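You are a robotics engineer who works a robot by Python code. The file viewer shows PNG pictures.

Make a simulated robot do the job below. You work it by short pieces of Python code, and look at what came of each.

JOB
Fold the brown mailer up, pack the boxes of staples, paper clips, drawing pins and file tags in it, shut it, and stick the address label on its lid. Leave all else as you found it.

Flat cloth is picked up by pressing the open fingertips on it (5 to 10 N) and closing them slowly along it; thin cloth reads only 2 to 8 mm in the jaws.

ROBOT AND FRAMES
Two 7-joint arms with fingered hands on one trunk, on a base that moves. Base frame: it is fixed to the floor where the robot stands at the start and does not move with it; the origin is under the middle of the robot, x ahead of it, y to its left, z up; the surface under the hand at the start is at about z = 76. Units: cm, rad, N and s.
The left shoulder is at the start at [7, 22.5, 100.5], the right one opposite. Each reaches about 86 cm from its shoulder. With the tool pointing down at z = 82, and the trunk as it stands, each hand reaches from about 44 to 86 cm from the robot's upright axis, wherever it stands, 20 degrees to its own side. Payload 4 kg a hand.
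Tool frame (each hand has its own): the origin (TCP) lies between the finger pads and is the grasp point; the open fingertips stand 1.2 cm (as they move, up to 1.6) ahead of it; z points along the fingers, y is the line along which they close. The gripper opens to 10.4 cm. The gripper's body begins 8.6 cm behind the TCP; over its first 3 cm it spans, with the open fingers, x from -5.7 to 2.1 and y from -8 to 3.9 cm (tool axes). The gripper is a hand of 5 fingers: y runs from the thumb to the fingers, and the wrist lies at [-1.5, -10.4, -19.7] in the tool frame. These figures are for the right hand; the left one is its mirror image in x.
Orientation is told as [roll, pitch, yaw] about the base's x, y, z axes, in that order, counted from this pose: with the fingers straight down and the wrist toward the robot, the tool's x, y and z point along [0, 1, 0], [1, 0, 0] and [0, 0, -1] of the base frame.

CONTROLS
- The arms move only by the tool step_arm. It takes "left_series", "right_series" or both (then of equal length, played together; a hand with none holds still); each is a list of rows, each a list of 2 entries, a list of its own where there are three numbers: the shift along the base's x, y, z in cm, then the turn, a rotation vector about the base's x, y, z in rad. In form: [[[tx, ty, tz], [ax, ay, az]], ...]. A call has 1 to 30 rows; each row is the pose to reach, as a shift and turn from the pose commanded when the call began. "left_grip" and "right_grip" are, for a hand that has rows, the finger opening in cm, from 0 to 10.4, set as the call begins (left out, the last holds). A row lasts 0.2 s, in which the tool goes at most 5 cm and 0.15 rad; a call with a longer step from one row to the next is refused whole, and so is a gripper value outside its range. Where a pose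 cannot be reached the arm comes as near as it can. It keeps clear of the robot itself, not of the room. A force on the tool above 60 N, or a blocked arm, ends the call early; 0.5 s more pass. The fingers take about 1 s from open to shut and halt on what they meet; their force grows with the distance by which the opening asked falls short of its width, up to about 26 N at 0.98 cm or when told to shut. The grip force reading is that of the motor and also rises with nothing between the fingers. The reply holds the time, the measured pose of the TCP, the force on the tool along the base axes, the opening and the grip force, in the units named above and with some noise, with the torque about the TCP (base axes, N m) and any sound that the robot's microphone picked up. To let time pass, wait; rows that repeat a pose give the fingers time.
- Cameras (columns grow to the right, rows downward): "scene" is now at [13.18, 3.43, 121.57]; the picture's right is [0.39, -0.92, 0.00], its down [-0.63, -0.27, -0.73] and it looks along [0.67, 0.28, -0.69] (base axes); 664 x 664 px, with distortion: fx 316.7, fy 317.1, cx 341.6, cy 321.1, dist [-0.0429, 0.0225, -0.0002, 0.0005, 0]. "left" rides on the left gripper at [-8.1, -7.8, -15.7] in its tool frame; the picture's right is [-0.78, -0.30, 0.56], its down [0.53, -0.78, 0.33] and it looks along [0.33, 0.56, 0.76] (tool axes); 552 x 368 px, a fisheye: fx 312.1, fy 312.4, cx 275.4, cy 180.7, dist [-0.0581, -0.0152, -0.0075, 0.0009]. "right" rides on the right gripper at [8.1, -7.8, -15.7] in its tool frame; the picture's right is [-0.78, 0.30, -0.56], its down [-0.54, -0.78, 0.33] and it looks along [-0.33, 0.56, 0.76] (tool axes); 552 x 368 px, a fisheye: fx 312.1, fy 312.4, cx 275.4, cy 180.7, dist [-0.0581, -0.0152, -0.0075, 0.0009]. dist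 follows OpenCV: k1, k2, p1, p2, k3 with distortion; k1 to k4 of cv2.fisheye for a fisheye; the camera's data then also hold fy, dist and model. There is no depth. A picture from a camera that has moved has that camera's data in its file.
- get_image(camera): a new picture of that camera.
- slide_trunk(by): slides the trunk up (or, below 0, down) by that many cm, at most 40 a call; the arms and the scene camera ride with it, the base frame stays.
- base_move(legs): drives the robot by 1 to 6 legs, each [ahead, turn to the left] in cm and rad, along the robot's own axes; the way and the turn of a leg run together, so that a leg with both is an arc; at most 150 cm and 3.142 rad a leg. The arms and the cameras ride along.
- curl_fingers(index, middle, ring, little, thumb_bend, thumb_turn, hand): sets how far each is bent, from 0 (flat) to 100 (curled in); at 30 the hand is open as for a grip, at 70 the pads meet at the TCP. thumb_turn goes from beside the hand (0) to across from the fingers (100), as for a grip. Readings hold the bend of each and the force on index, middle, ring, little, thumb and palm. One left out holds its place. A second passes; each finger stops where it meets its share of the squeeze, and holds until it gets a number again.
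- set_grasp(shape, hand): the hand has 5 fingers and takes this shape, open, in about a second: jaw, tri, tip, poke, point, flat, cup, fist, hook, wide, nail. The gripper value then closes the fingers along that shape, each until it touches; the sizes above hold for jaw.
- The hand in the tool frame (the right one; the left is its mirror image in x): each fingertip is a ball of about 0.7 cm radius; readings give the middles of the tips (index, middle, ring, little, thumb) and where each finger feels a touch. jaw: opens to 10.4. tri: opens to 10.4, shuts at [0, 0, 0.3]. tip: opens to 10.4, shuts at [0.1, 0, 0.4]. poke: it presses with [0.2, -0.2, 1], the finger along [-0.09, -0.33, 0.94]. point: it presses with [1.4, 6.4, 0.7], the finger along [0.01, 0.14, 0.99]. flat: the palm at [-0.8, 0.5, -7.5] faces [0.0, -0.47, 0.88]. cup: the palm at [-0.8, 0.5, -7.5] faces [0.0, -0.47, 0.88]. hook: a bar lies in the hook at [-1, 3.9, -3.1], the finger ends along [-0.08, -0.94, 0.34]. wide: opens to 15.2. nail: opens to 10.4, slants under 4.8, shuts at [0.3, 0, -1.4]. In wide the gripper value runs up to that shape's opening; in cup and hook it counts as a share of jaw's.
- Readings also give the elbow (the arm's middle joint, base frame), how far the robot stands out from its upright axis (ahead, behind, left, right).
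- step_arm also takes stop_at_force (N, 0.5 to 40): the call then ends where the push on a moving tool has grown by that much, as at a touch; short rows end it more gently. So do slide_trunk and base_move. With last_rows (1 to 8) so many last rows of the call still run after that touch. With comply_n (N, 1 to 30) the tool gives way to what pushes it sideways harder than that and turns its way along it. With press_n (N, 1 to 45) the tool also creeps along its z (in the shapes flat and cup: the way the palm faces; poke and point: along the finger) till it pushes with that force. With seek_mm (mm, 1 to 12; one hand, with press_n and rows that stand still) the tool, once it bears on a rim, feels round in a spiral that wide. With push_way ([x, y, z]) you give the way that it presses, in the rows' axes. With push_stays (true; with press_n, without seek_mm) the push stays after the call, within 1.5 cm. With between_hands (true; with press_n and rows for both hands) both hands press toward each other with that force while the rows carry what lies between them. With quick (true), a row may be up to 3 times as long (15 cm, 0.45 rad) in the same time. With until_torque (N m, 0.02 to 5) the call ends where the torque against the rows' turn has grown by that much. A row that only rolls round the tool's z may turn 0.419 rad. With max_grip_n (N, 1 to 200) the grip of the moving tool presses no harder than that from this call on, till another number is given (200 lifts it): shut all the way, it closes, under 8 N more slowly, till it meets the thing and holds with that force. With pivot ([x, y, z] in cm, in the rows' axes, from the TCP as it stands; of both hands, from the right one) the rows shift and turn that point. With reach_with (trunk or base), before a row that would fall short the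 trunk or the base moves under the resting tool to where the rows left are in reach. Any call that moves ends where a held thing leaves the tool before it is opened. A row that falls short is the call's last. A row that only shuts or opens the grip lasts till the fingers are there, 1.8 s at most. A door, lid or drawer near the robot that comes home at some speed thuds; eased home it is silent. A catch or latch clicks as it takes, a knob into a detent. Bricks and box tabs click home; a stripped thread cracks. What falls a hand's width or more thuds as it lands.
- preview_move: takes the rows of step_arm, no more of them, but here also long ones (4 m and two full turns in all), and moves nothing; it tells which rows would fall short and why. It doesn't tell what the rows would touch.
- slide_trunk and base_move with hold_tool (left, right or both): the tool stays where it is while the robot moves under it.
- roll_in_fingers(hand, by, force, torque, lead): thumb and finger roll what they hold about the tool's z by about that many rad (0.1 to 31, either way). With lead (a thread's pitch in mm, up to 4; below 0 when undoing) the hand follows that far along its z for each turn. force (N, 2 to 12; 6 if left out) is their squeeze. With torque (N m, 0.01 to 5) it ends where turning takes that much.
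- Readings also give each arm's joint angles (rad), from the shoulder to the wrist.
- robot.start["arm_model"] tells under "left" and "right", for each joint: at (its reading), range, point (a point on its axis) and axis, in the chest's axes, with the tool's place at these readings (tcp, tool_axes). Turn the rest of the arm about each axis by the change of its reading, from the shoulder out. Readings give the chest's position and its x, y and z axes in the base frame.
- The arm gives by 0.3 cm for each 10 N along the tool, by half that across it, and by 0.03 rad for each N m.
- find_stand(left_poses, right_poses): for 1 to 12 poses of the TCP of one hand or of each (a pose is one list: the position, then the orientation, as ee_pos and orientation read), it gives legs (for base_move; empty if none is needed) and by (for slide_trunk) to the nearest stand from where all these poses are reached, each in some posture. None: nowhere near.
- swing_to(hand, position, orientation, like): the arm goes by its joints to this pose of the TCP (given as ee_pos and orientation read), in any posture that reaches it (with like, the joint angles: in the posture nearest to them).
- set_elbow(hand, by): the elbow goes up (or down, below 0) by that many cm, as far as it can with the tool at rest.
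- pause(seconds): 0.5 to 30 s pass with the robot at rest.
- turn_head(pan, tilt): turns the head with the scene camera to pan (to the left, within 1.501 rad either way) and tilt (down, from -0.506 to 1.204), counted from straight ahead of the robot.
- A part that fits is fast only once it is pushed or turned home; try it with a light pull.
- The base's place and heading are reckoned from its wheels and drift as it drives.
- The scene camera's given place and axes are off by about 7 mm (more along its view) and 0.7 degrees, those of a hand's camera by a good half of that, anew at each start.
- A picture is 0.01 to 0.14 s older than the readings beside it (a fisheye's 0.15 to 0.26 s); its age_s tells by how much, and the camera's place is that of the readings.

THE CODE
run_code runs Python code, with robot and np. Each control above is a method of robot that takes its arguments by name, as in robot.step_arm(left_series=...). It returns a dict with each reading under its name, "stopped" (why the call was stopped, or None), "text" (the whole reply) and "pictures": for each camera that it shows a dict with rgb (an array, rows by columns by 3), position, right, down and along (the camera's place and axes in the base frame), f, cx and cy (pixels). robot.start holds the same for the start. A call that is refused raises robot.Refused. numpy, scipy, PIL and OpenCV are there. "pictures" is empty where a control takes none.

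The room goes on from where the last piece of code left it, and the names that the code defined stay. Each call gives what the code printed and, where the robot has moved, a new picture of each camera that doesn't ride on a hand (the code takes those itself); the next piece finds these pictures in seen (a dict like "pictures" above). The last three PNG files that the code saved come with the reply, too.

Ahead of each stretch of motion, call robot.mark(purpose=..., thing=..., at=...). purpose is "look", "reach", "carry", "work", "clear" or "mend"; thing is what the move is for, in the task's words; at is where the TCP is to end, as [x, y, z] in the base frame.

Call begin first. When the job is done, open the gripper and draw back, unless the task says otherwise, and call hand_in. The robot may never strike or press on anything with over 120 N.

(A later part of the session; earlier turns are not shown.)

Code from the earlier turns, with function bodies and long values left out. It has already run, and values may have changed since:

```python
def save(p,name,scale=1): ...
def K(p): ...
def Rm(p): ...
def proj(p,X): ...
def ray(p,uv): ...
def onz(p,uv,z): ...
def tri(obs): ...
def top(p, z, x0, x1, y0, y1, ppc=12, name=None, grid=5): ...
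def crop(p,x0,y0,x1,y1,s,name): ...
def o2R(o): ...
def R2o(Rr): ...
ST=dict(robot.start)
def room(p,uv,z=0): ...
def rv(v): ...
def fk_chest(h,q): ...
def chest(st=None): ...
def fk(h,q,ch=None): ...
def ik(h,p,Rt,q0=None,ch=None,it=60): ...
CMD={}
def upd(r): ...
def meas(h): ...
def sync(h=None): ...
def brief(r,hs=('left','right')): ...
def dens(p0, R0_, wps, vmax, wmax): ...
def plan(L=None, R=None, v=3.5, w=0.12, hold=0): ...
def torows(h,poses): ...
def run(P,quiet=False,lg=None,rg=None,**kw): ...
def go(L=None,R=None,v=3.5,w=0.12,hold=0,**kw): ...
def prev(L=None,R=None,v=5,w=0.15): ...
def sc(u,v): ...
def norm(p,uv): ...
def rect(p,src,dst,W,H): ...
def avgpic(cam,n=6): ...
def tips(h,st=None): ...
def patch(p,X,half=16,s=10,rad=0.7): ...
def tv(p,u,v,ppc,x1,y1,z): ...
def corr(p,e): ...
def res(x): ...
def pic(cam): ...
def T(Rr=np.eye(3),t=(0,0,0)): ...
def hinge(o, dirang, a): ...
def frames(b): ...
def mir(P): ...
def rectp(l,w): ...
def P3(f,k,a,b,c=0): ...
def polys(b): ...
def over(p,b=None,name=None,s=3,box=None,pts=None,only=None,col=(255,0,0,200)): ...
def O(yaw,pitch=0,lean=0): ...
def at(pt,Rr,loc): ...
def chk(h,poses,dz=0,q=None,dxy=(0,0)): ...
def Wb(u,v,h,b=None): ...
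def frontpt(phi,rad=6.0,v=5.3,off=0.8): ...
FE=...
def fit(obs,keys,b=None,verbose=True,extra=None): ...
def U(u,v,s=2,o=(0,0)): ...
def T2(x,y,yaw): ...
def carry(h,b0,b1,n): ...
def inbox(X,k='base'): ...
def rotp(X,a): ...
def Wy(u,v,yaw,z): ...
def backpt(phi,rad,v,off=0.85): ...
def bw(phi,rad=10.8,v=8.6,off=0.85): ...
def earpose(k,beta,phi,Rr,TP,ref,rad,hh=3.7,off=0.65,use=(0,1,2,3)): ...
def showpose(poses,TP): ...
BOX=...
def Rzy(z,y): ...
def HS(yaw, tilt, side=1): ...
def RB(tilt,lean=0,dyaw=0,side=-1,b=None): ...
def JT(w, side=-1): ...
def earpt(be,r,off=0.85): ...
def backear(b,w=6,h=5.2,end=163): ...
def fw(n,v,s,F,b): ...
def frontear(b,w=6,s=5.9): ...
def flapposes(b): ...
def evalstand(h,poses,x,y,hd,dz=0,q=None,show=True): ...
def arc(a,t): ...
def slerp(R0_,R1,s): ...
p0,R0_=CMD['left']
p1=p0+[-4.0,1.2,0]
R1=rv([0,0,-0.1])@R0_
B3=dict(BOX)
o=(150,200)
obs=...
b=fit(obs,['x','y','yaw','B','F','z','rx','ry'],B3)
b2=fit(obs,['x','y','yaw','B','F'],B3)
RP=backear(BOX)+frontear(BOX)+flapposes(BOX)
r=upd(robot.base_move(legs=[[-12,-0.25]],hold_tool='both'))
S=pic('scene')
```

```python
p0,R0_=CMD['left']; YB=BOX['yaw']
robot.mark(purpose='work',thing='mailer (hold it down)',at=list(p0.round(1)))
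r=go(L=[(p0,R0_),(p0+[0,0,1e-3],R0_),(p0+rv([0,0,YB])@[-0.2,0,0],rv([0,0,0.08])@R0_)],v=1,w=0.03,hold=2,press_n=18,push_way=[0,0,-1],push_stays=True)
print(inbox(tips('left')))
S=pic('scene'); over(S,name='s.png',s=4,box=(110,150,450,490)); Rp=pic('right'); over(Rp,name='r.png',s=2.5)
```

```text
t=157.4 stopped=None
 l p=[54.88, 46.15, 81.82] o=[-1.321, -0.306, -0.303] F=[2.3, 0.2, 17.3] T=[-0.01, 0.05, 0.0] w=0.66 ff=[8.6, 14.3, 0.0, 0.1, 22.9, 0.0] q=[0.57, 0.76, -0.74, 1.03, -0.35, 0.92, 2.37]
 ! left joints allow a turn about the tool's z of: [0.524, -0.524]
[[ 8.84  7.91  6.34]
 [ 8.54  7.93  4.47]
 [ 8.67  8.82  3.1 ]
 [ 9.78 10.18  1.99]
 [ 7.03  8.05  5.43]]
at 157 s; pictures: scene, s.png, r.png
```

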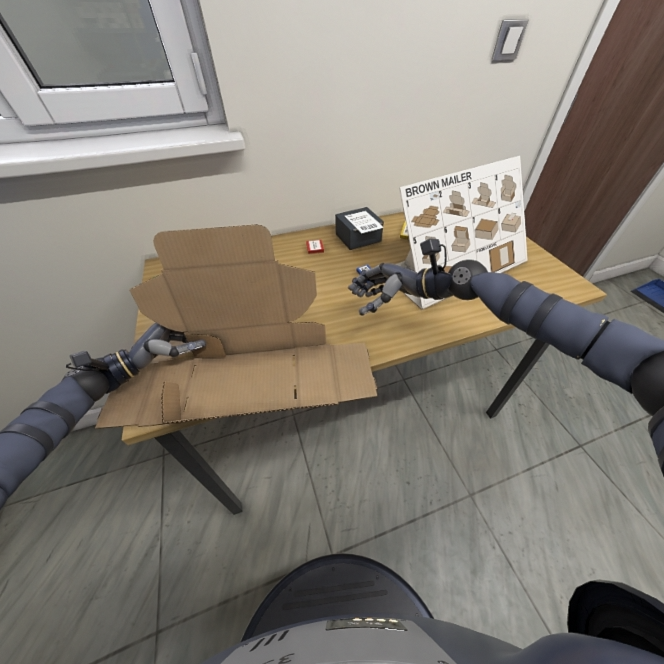

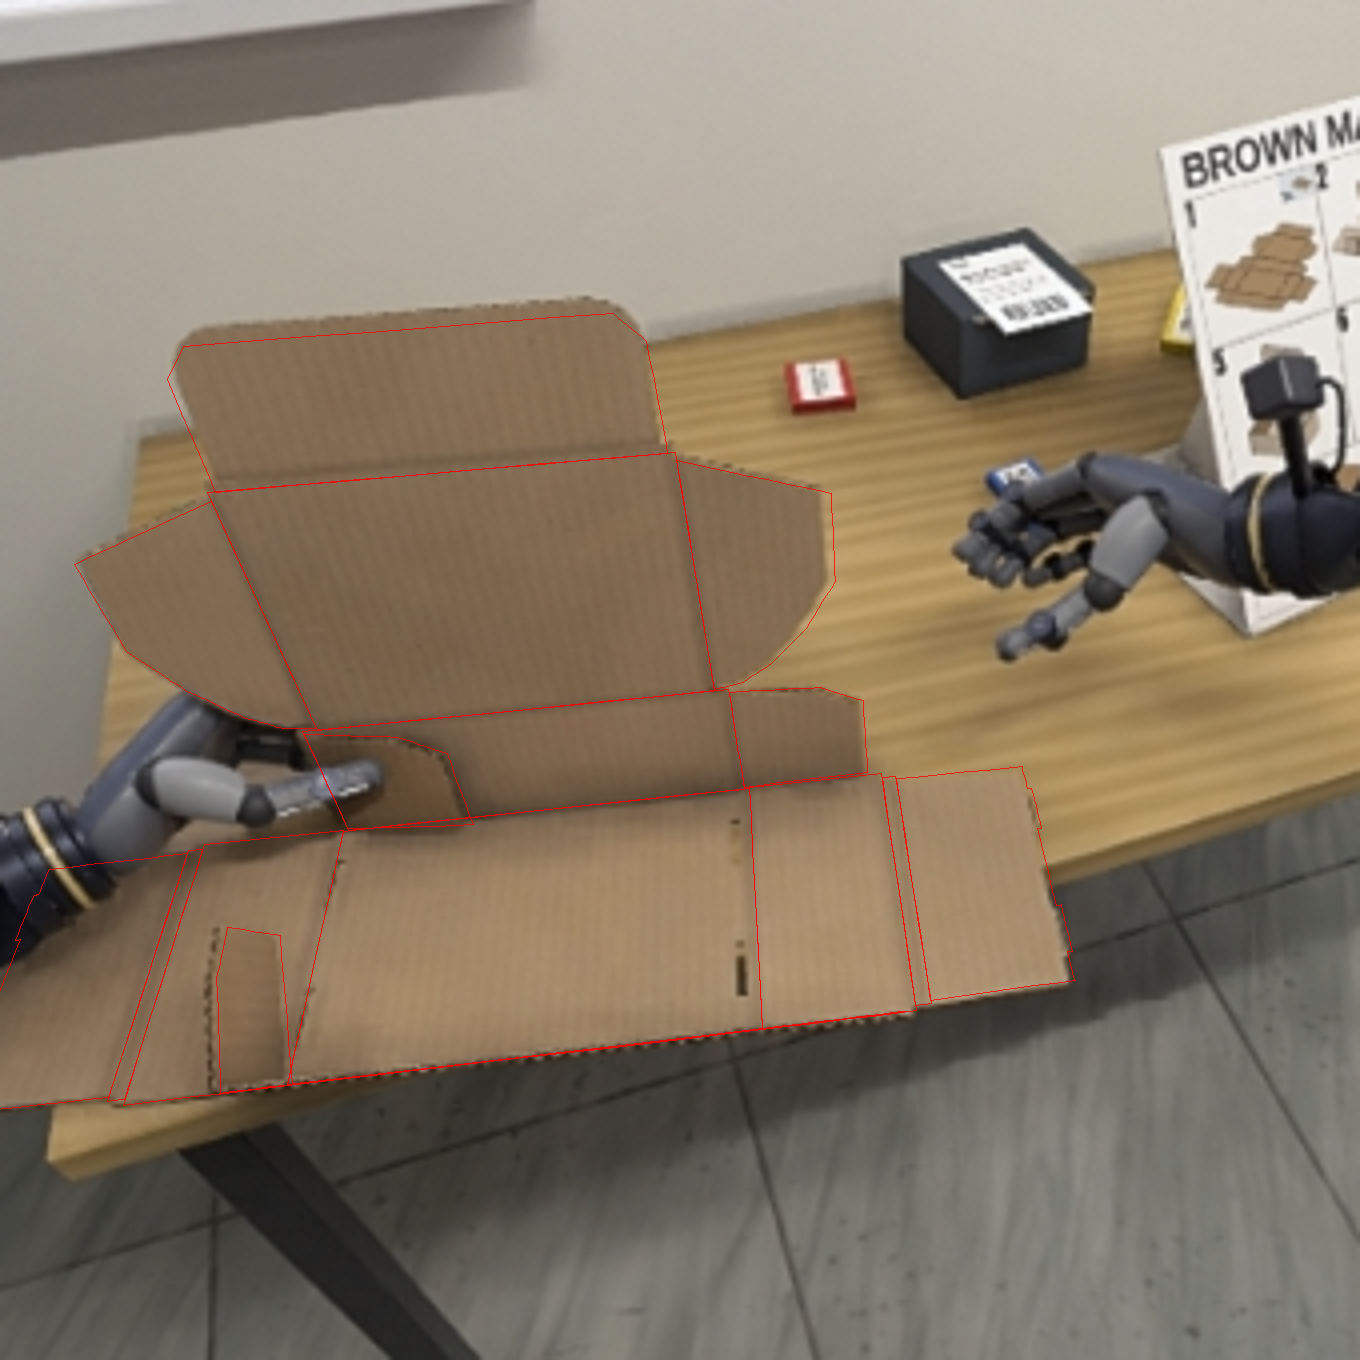

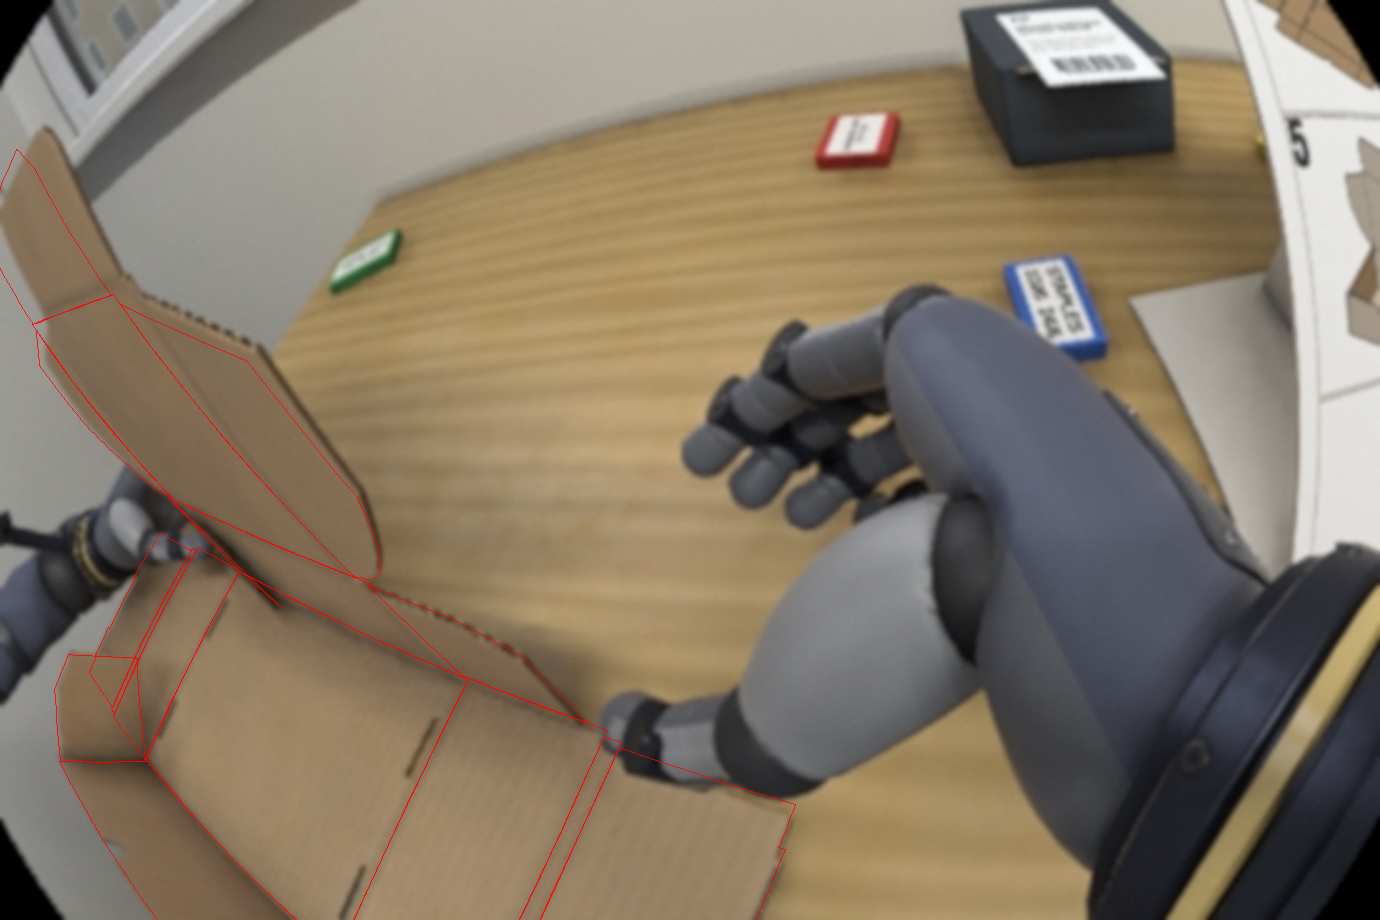

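```python
BOX.update(B=84,lid=-0.3)
def multi(h,segs,w=0.13):
    keep=CMD[h]; out=[]
    for poses,v in segs:
        P=plan(poses if h=='left' else None,poses if h=='right' else None,v,w)[h]; out+=P; CMD[h]=P[-1]
    CMD[h]=keep; return {h:out}
be=backear(BOX,w=6,h=5.2,end=162)
t=prev(R=be)
robot.mark(purpose='work',thing='back-right ear of the mailer',at=list(be[-1][0].round(1)))
if 'short' not in t:
    r=run(multi('right',[(be[:1],3.0),(be[1:],1.6)])); brief(r,['left']); print(inbox(tips('right')))
    BOX['eBR']=162
    S=pic('scene'); over(S,name='s.png',s=4,box=(110,150,450,490)); Rp=pic('right'); over(Rp,name='r.png',s=2.5)
```

```text
every row is in reach
right fingertips at the last pose, as now bent (base frame): [[57.1, 29.9, 82.1], [57.0, 29.4, 80.5], [57.0, 28.6, 78.9], [56.9, 27.1, 77.8], [49.7, 31.1, 81.6]]
t=162.2 stopped=None
 r p=[53.46, 30.2, 81.62] o=[1.315, 0.002, -0.203] F=[-0.4, -0.1, 0.0] T=[0.0, 0.01, 0.0] w=5.92 ff=[0.1, 0.1, 0.1, 0.0, 0.1, 0.0] q=[0.8, 0.36, -1.15, 1.25, 2.05, -0.16, 0.2]
 ! right joints allow a turn about the tool's z of: [0.0, -1.047]
t=162.2 stopped=None
 l p=[54.79, 46.16, 80.09] o=[-1.321, -0.302, -0.314] F=[2.1, -0.9, 13.8] T=[-0.04, 0.13, -0.37] w=0.49 ff=[13.8, 5.8, 0.0, 1.8, 22.1, 0.0] q=[0.58, 0.73, -0.74, 0.96, -0.36, 0.97, 2.34]
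 ! right joints allow a turn about the tool's z of: [0.0, -1.047]
[[ 13.59  -7.2    5.95]
 [ 13.59  -7.67   4.27]
 [ 13.62  -8.37   2.71]
 [ 13.9  -10.01   1.51]
 [  6.18  -7.33   5.32]]
at 162 s; pictures: scene, s.png, r.png
```

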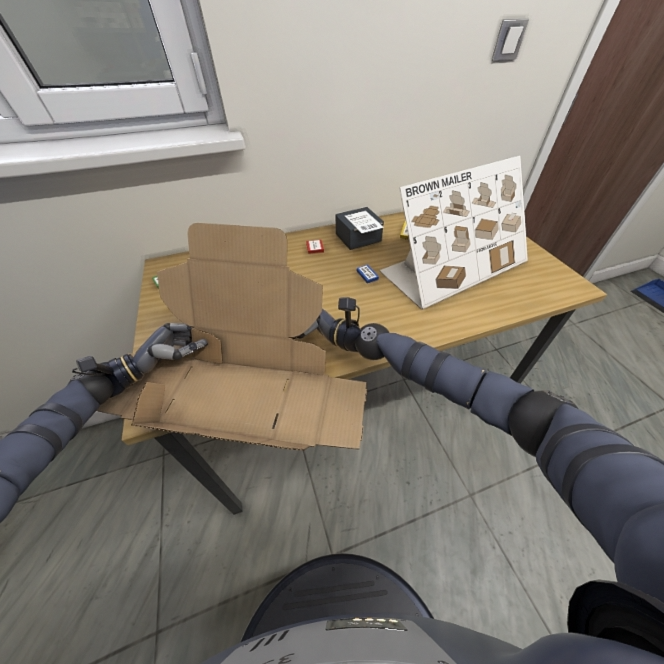

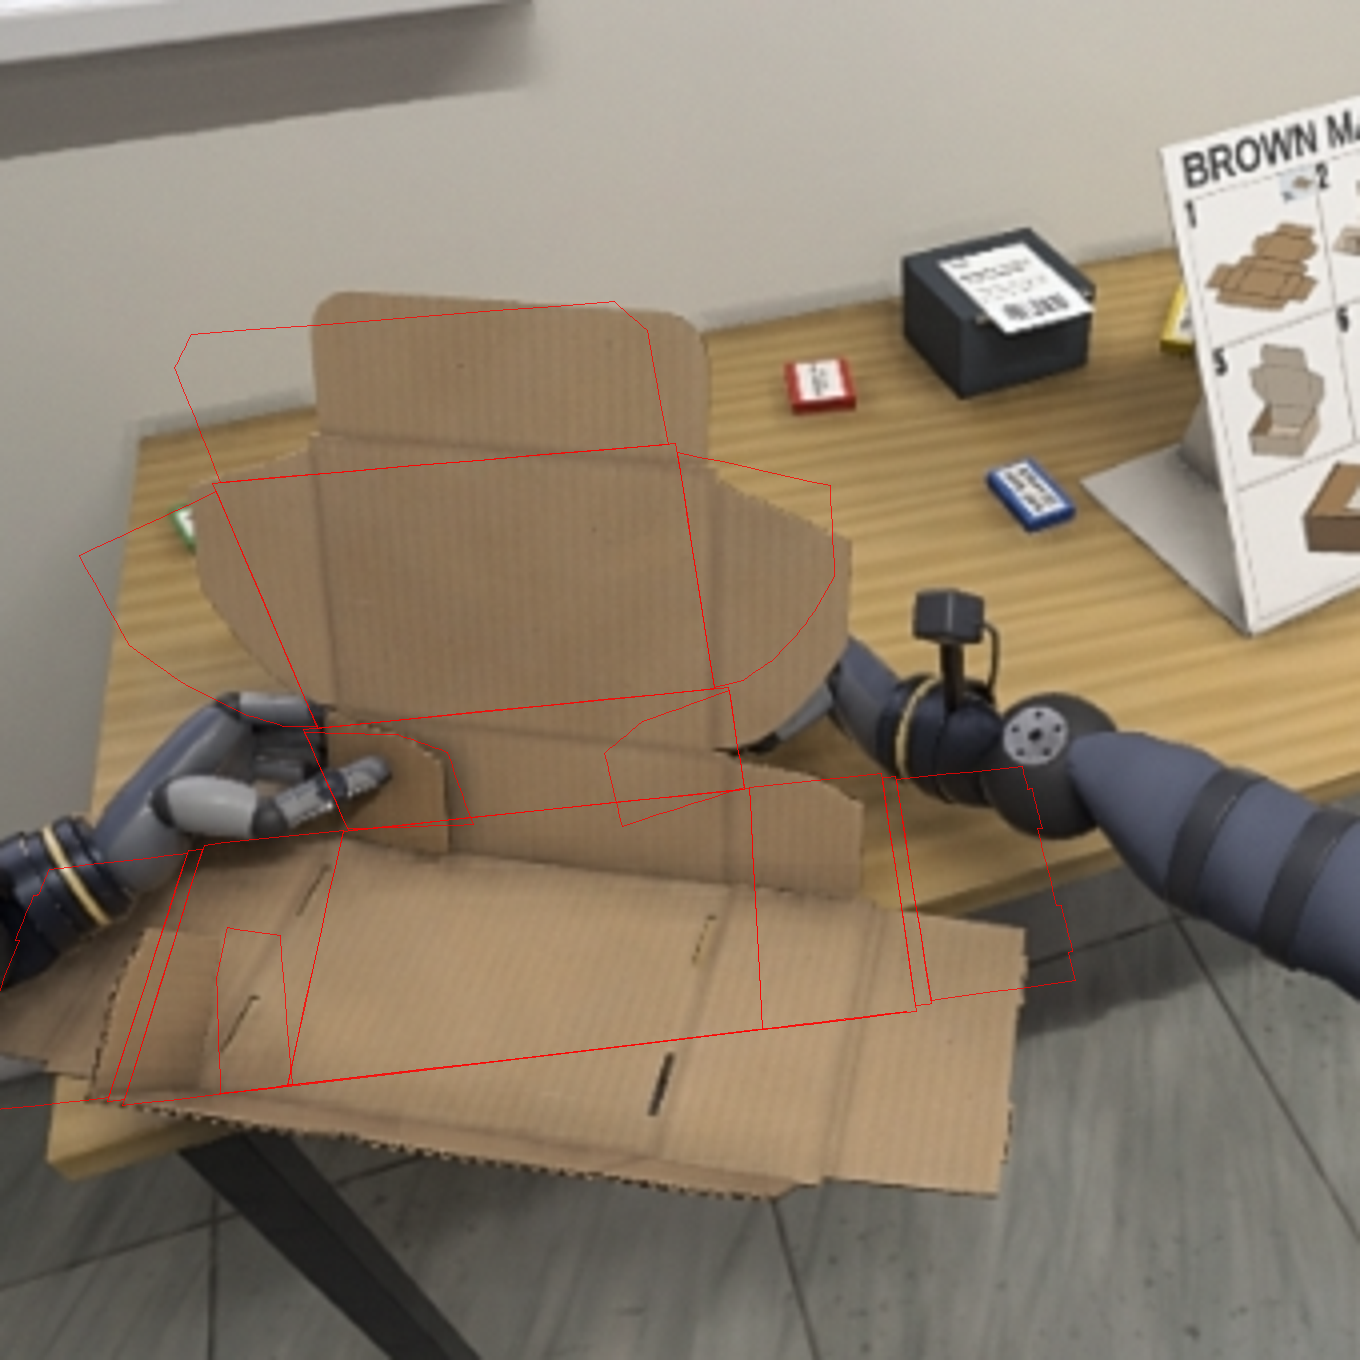

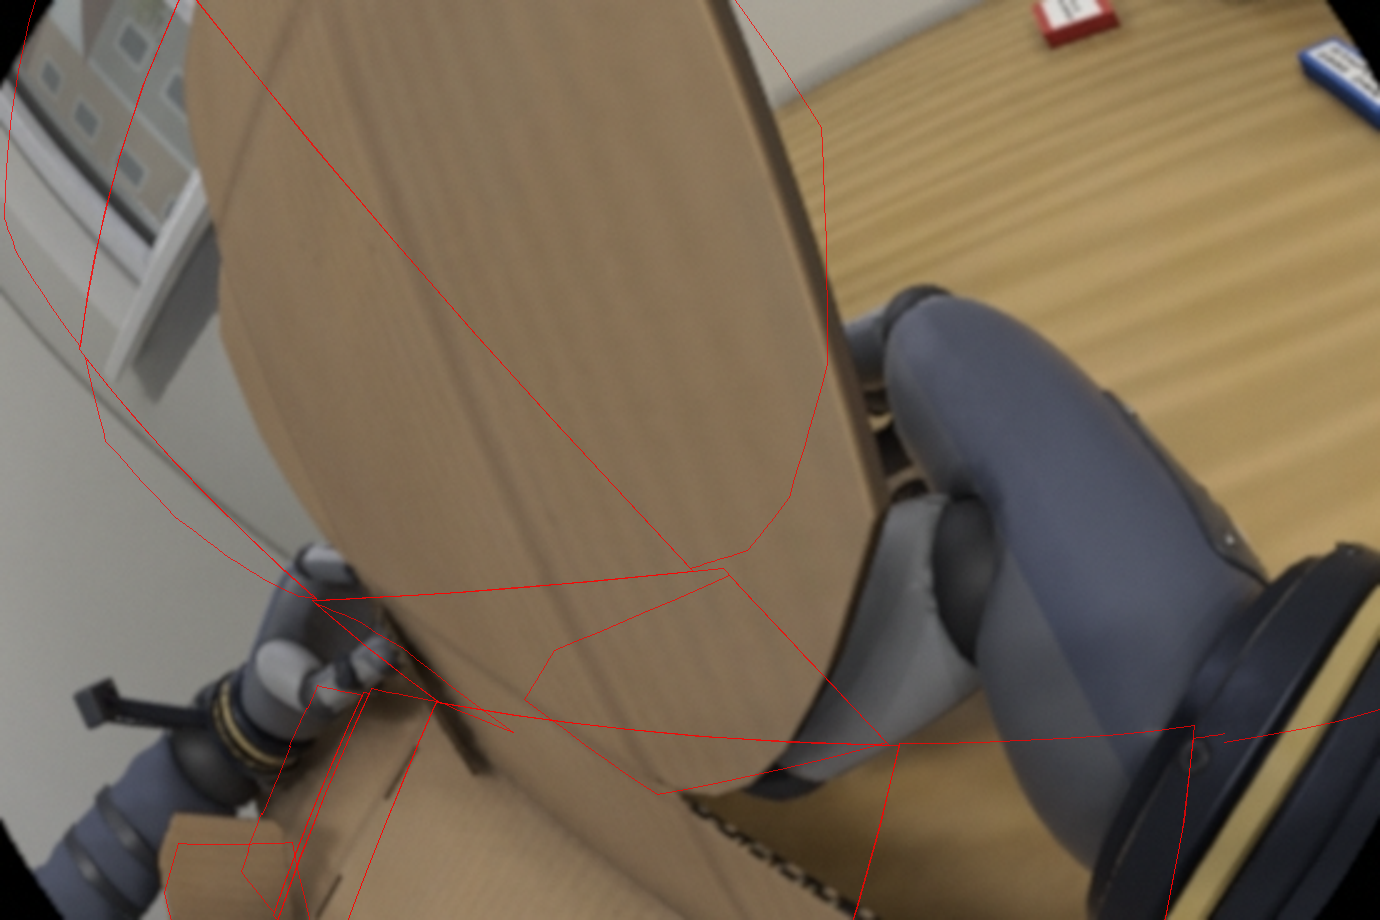

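```python
o=(110,150); BOX['eBR']=0
S=avgpic('scene',5)
obs=[(S,'sLB',U(312,890,4,o)),(S,'sLF',U(238,1023,4,o)),(S,'sRB',U(704,939,4,o)),(S,'sRF',U(661,1084,4,o)),(S,'irf',U(998,1195,4,o)),(S,'irb',U(1025,928,4,o)),(S,'ll',U(310,435,4,o)),(S,'lr',U(715,466,4,o)),(S,'Ftl',U(86,1100,4,o)),(S,'hr',U(716,750,4,o)),(S,('eBR',7.2,5.9),U(863,801,4,o))]
b=fit(obs,['x','y','yaw','B','F','z','rx','ry','eBR','R'])
b2=fit(obs,['x','y','yaw','B','F','eBR'])
over(S,b,name='s.png',s=4,box=(110,150,450,490)); crop(S,250,300,390,460,9,'c.png')
BOX.update(b2); print(inbox(tips('left')),'\n',inbox(tips('right')), ST['left_touch'])
Lp=pic('left'); over(Lp,b,name='l.png',s=2.5)
```

```text
{'x': 42.718, 'y': 43.187, 'yaw': -0.472, 'B': 64.225, 'F': 61.21, 'z': 76.374, 'rx': 0.006, 'ry': 0.002, 'eBR': 1.213, 'R': -0.226} res [0.3 0.2 0.3 0.4 0.1 0.1 0.5 0.3 0.3 0.6 0.3]
{'x': 42.815, 'y': 43.2, 'yaw': -0.476, 'B': 63.864, 'F': 61.099, 'eBR': 0.943} res [0.8 0.6 0.2 0.2 0.4 0.2 0.5 0.4 0.1 0.7 0.5]
[[10.49  7.87  4.83]
 [ 9.65  8.03  2.58]
 [ 9.62  9.01  1.28]
 [10.24 10.59  0.27]
 [ 8.65  7.81  5.02]] 
 [[18.84 -5.17  5.95]
 [18.96 -5.62  4.27]
 [19.18 -6.29  2.71]
 [19.9  -7.8   1.51]
 [11.74 -7.32  5.32]] [[-1.28, 2.68, -2.88], [0.96, -0.51, 0.21], None, [4.66, 0.29, -1.01], [-0.84, -0.2, 0.58]]
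at 162 s; pictures: s.png, c.png, l.png
```

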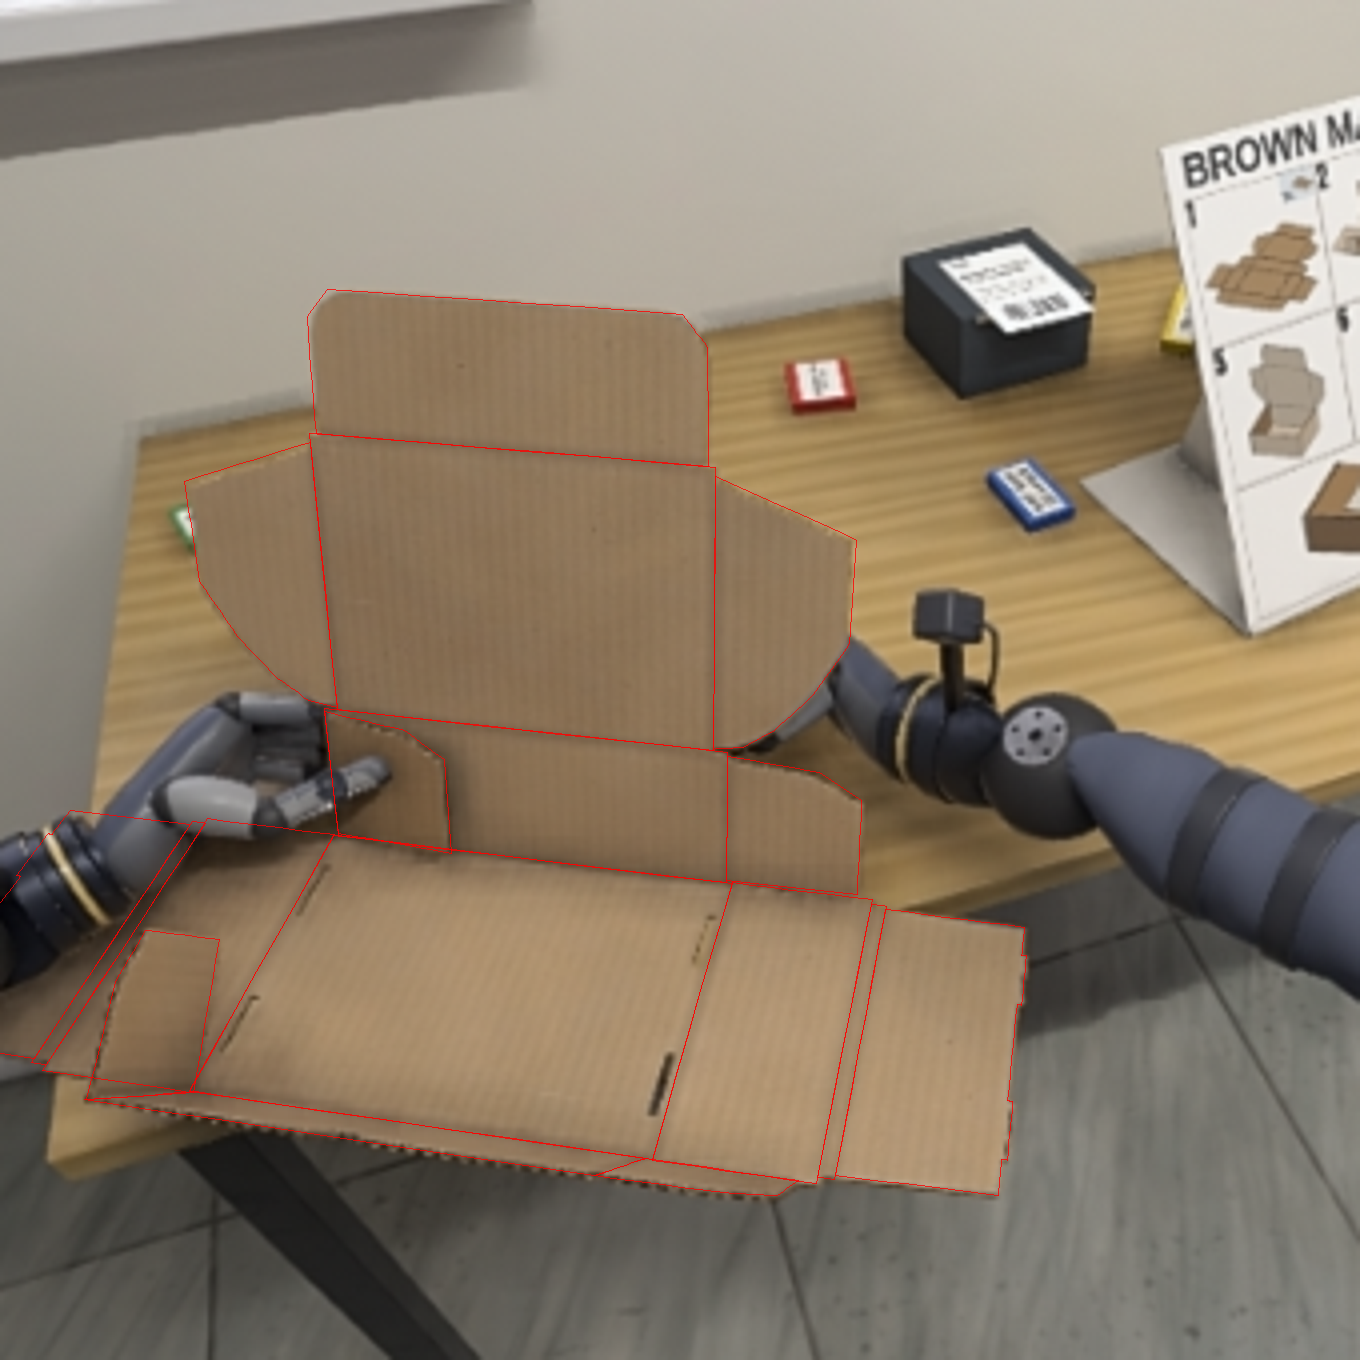

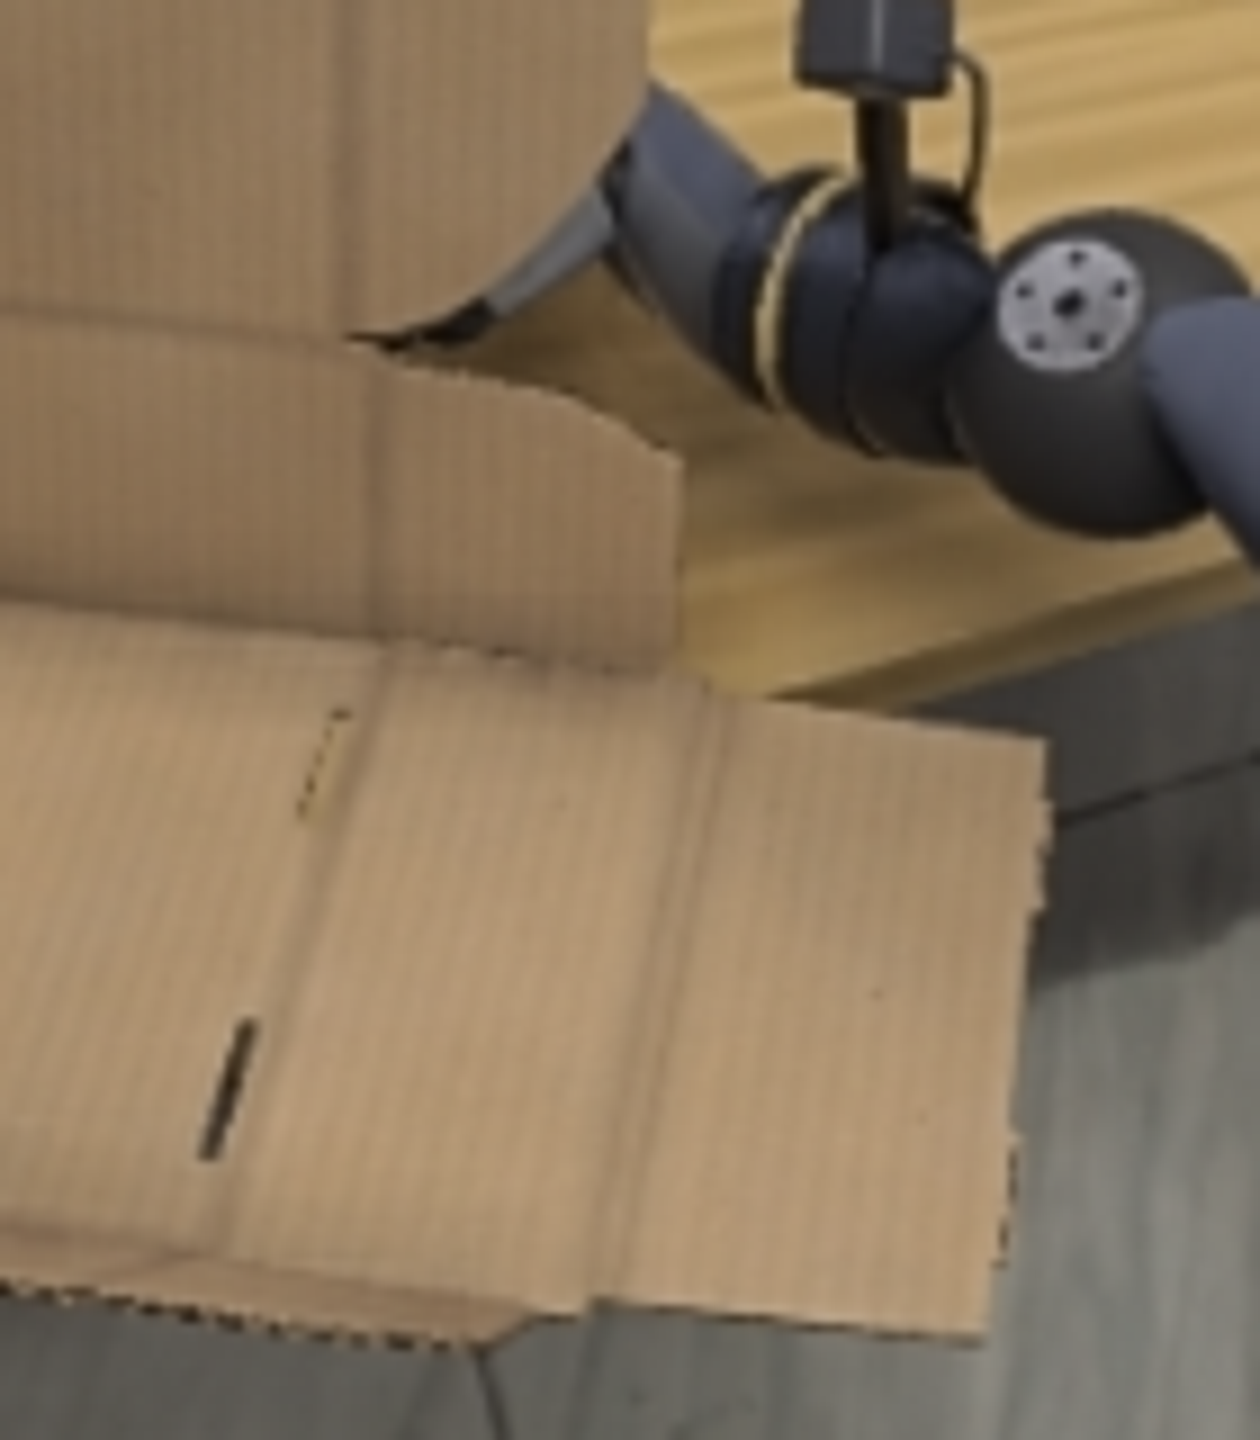

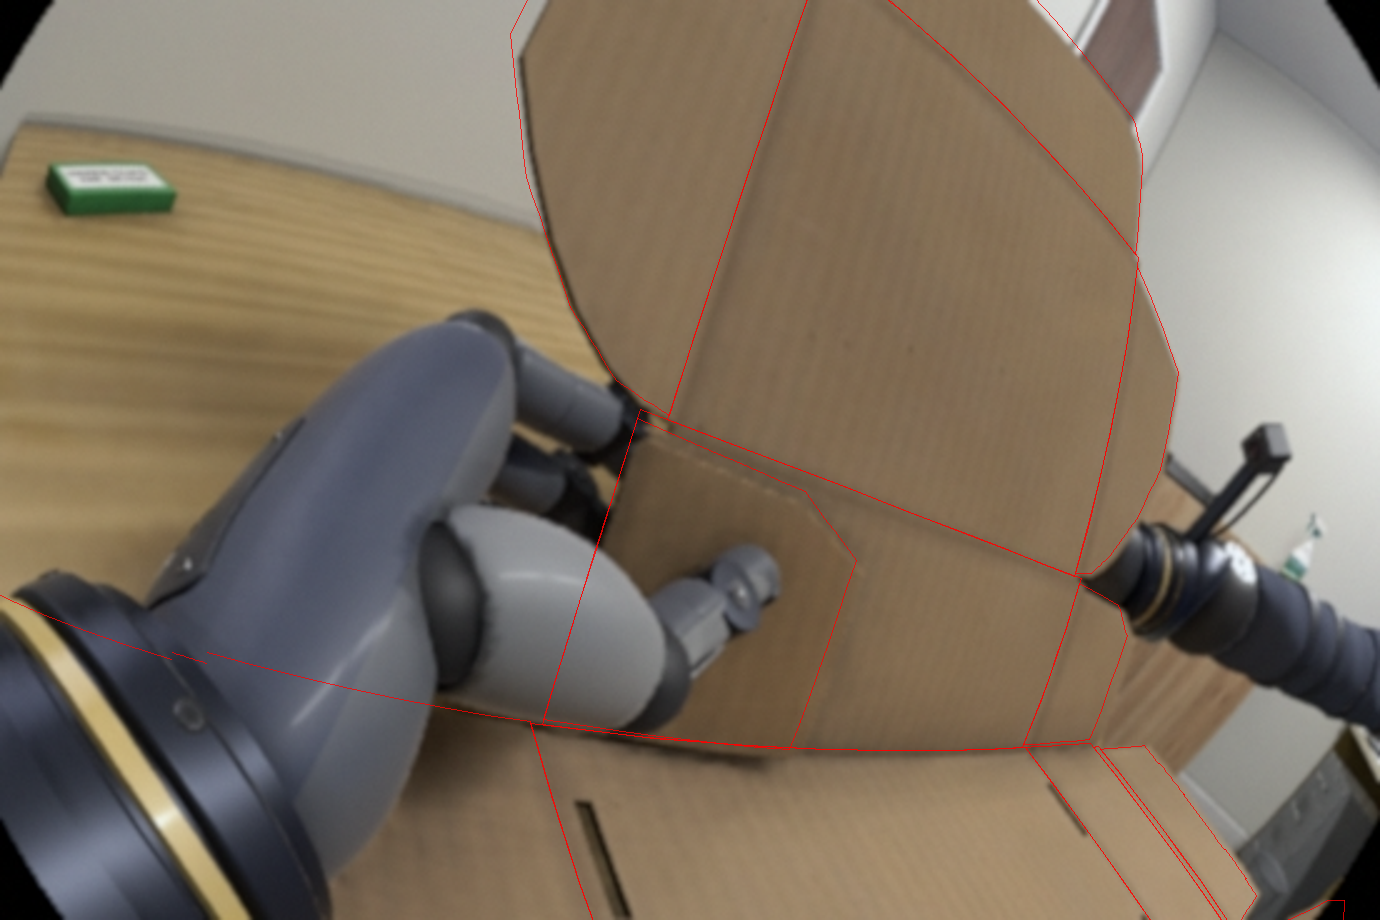

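```python
def bw(n,v,s,B=None,b=None):
    b=b or BOX; B=np.radians(B or b['B']); return Wb(7.75+s*np.cos(B)-n*np.sin(B),v,s*np.sin(B)+n*np.cos(B)-0.05,b)
T8=JT(8)
Ra=RB(0.33,0,0.2); Rb_=RB(0.33,0,0.1)
p1=[at(bw(-1.5,-12,6.2),RB(0.3,0,0.27),T8[4]),at(bw(-1.2,-16.8,5.6),Ra,T8[4])]
p2=[]
for be_,r_ in[(20,5.7),(42,5.7)]:
    n,dv=earpt(be_,r_,0.95); p2.append(at(bw(n,-11.2+dv,5.4),Rb_,T8[4]))
showpose(p1+p2,T8)
t=prev(R=p1+p2)
robot.mark(purpose='mend',thing='back-right ear of the mailer',at=list(p2[-1][0].round(1)))
if 'short' not in t:
    r=go(R=p1,v=2.5,rg=8); r=go(R=p2,v=0.5,stop_at_force=3.5); brief(r,['left']); print(inbox(tips('right')))
    S=pic('scene'); over(S,name='s.png',s=4,box=(110,150,450,490)); Rp=pic('right'); over(Rp,name='r.png',s=2.5)
```

```text
[[20.8, -9.3, 5.5], [20.9, -9.8, 3.9], [21.2, -10.5, 2.5], [21.8, -12.5, 1.5], [11.8, -12.0, 5.0]]
[[20.4, -14.7, 5.1], [20.5, -15.3, 3.5], [20.8, -16.1, 2.1], [21.2, -18.1, 1.2], [11.3, -16.8, 4.6]]
[[18.5, -15.7, 5.9], [18.5, -16.3, 4.3], [18.7, -17.1, 2.9], [18.9, -19.2, 2.0], [9.2, -16.9, 5.4]]
[[16.6, -14.9, 6.8], [16.7, -15.5, 5.2], [16.9, -16.3, 3.8], [17.1, -18.4, 2.9], [7.3, -16.1, 6.3]]
every row is in reach
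right fingertips at the last pose, as now bent (base frame): [[49.8, 22.7, 83.1], [49.6, 22.2, 81.5], [49.4, 21.3, 80.0], [49.0, 19.7, 78.9], [42.7, 25.1, 82.5]]
t=163.8 stopped=None
 r p=[49.59, 21.48, 80.95] o=[1.243, -0.004, -0.276] F=[-0.2, 0.1, 0.7] T=[0.01, -0.01, 0.0] w=7.84 ff=[0.1, 0.0, 0.0, 0.0, 0.0, 0.0] q=[0.83, 0.64, -1.29, 1.47, 2.04, -0.04, 0.32]
 ! right joints allow a turn about the tool's z of: [0.0, 0.0]
t=166.2 stopped=None
 r p=[46.21, 23.4, 82.59] o=[1.242, -0.003, -0.375] F=[0.2, -0.5, -0.7] T=[-0.02, -0.01, 0.05] w=7.96 ff=[0.0, 0.1, 0.0, 0.0, 1.2, 0.0] q=[1.11, 0.71, -1.75, 1.71, 2.38, 0.38, 0.23]
 ! right joints allow a turn about the tool's z of: [0.349, -0.175]
t=166.2 stopped=None
 l p=[54.76, 46.08, 80.25] o=[-1.324, -0.3, -0.311] F=[0.3, 1.3, 15.3] T=[-0.07, 0.12, -0.23] w=0.54 ff=[13.9, 10.0, 0.1, 3.8, 27.0, 0.0] q=[0.57, 0.73, -0.74, 0.97, -0.36, 0.97, 2.34]
 ! right joints allow a turn about the tool's z of: [0.349, -0.175]
[[ 16.7  -14.99   6.9 ]
 [ 16.71 -15.63   5.28]
 [ 16.83 -16.46   3.79]
 [ 17.16 -18.3    2.86]
 [  7.18 -16.19   6.3 ]]
at 166 s; pictures: scene, s.png, r.png
```

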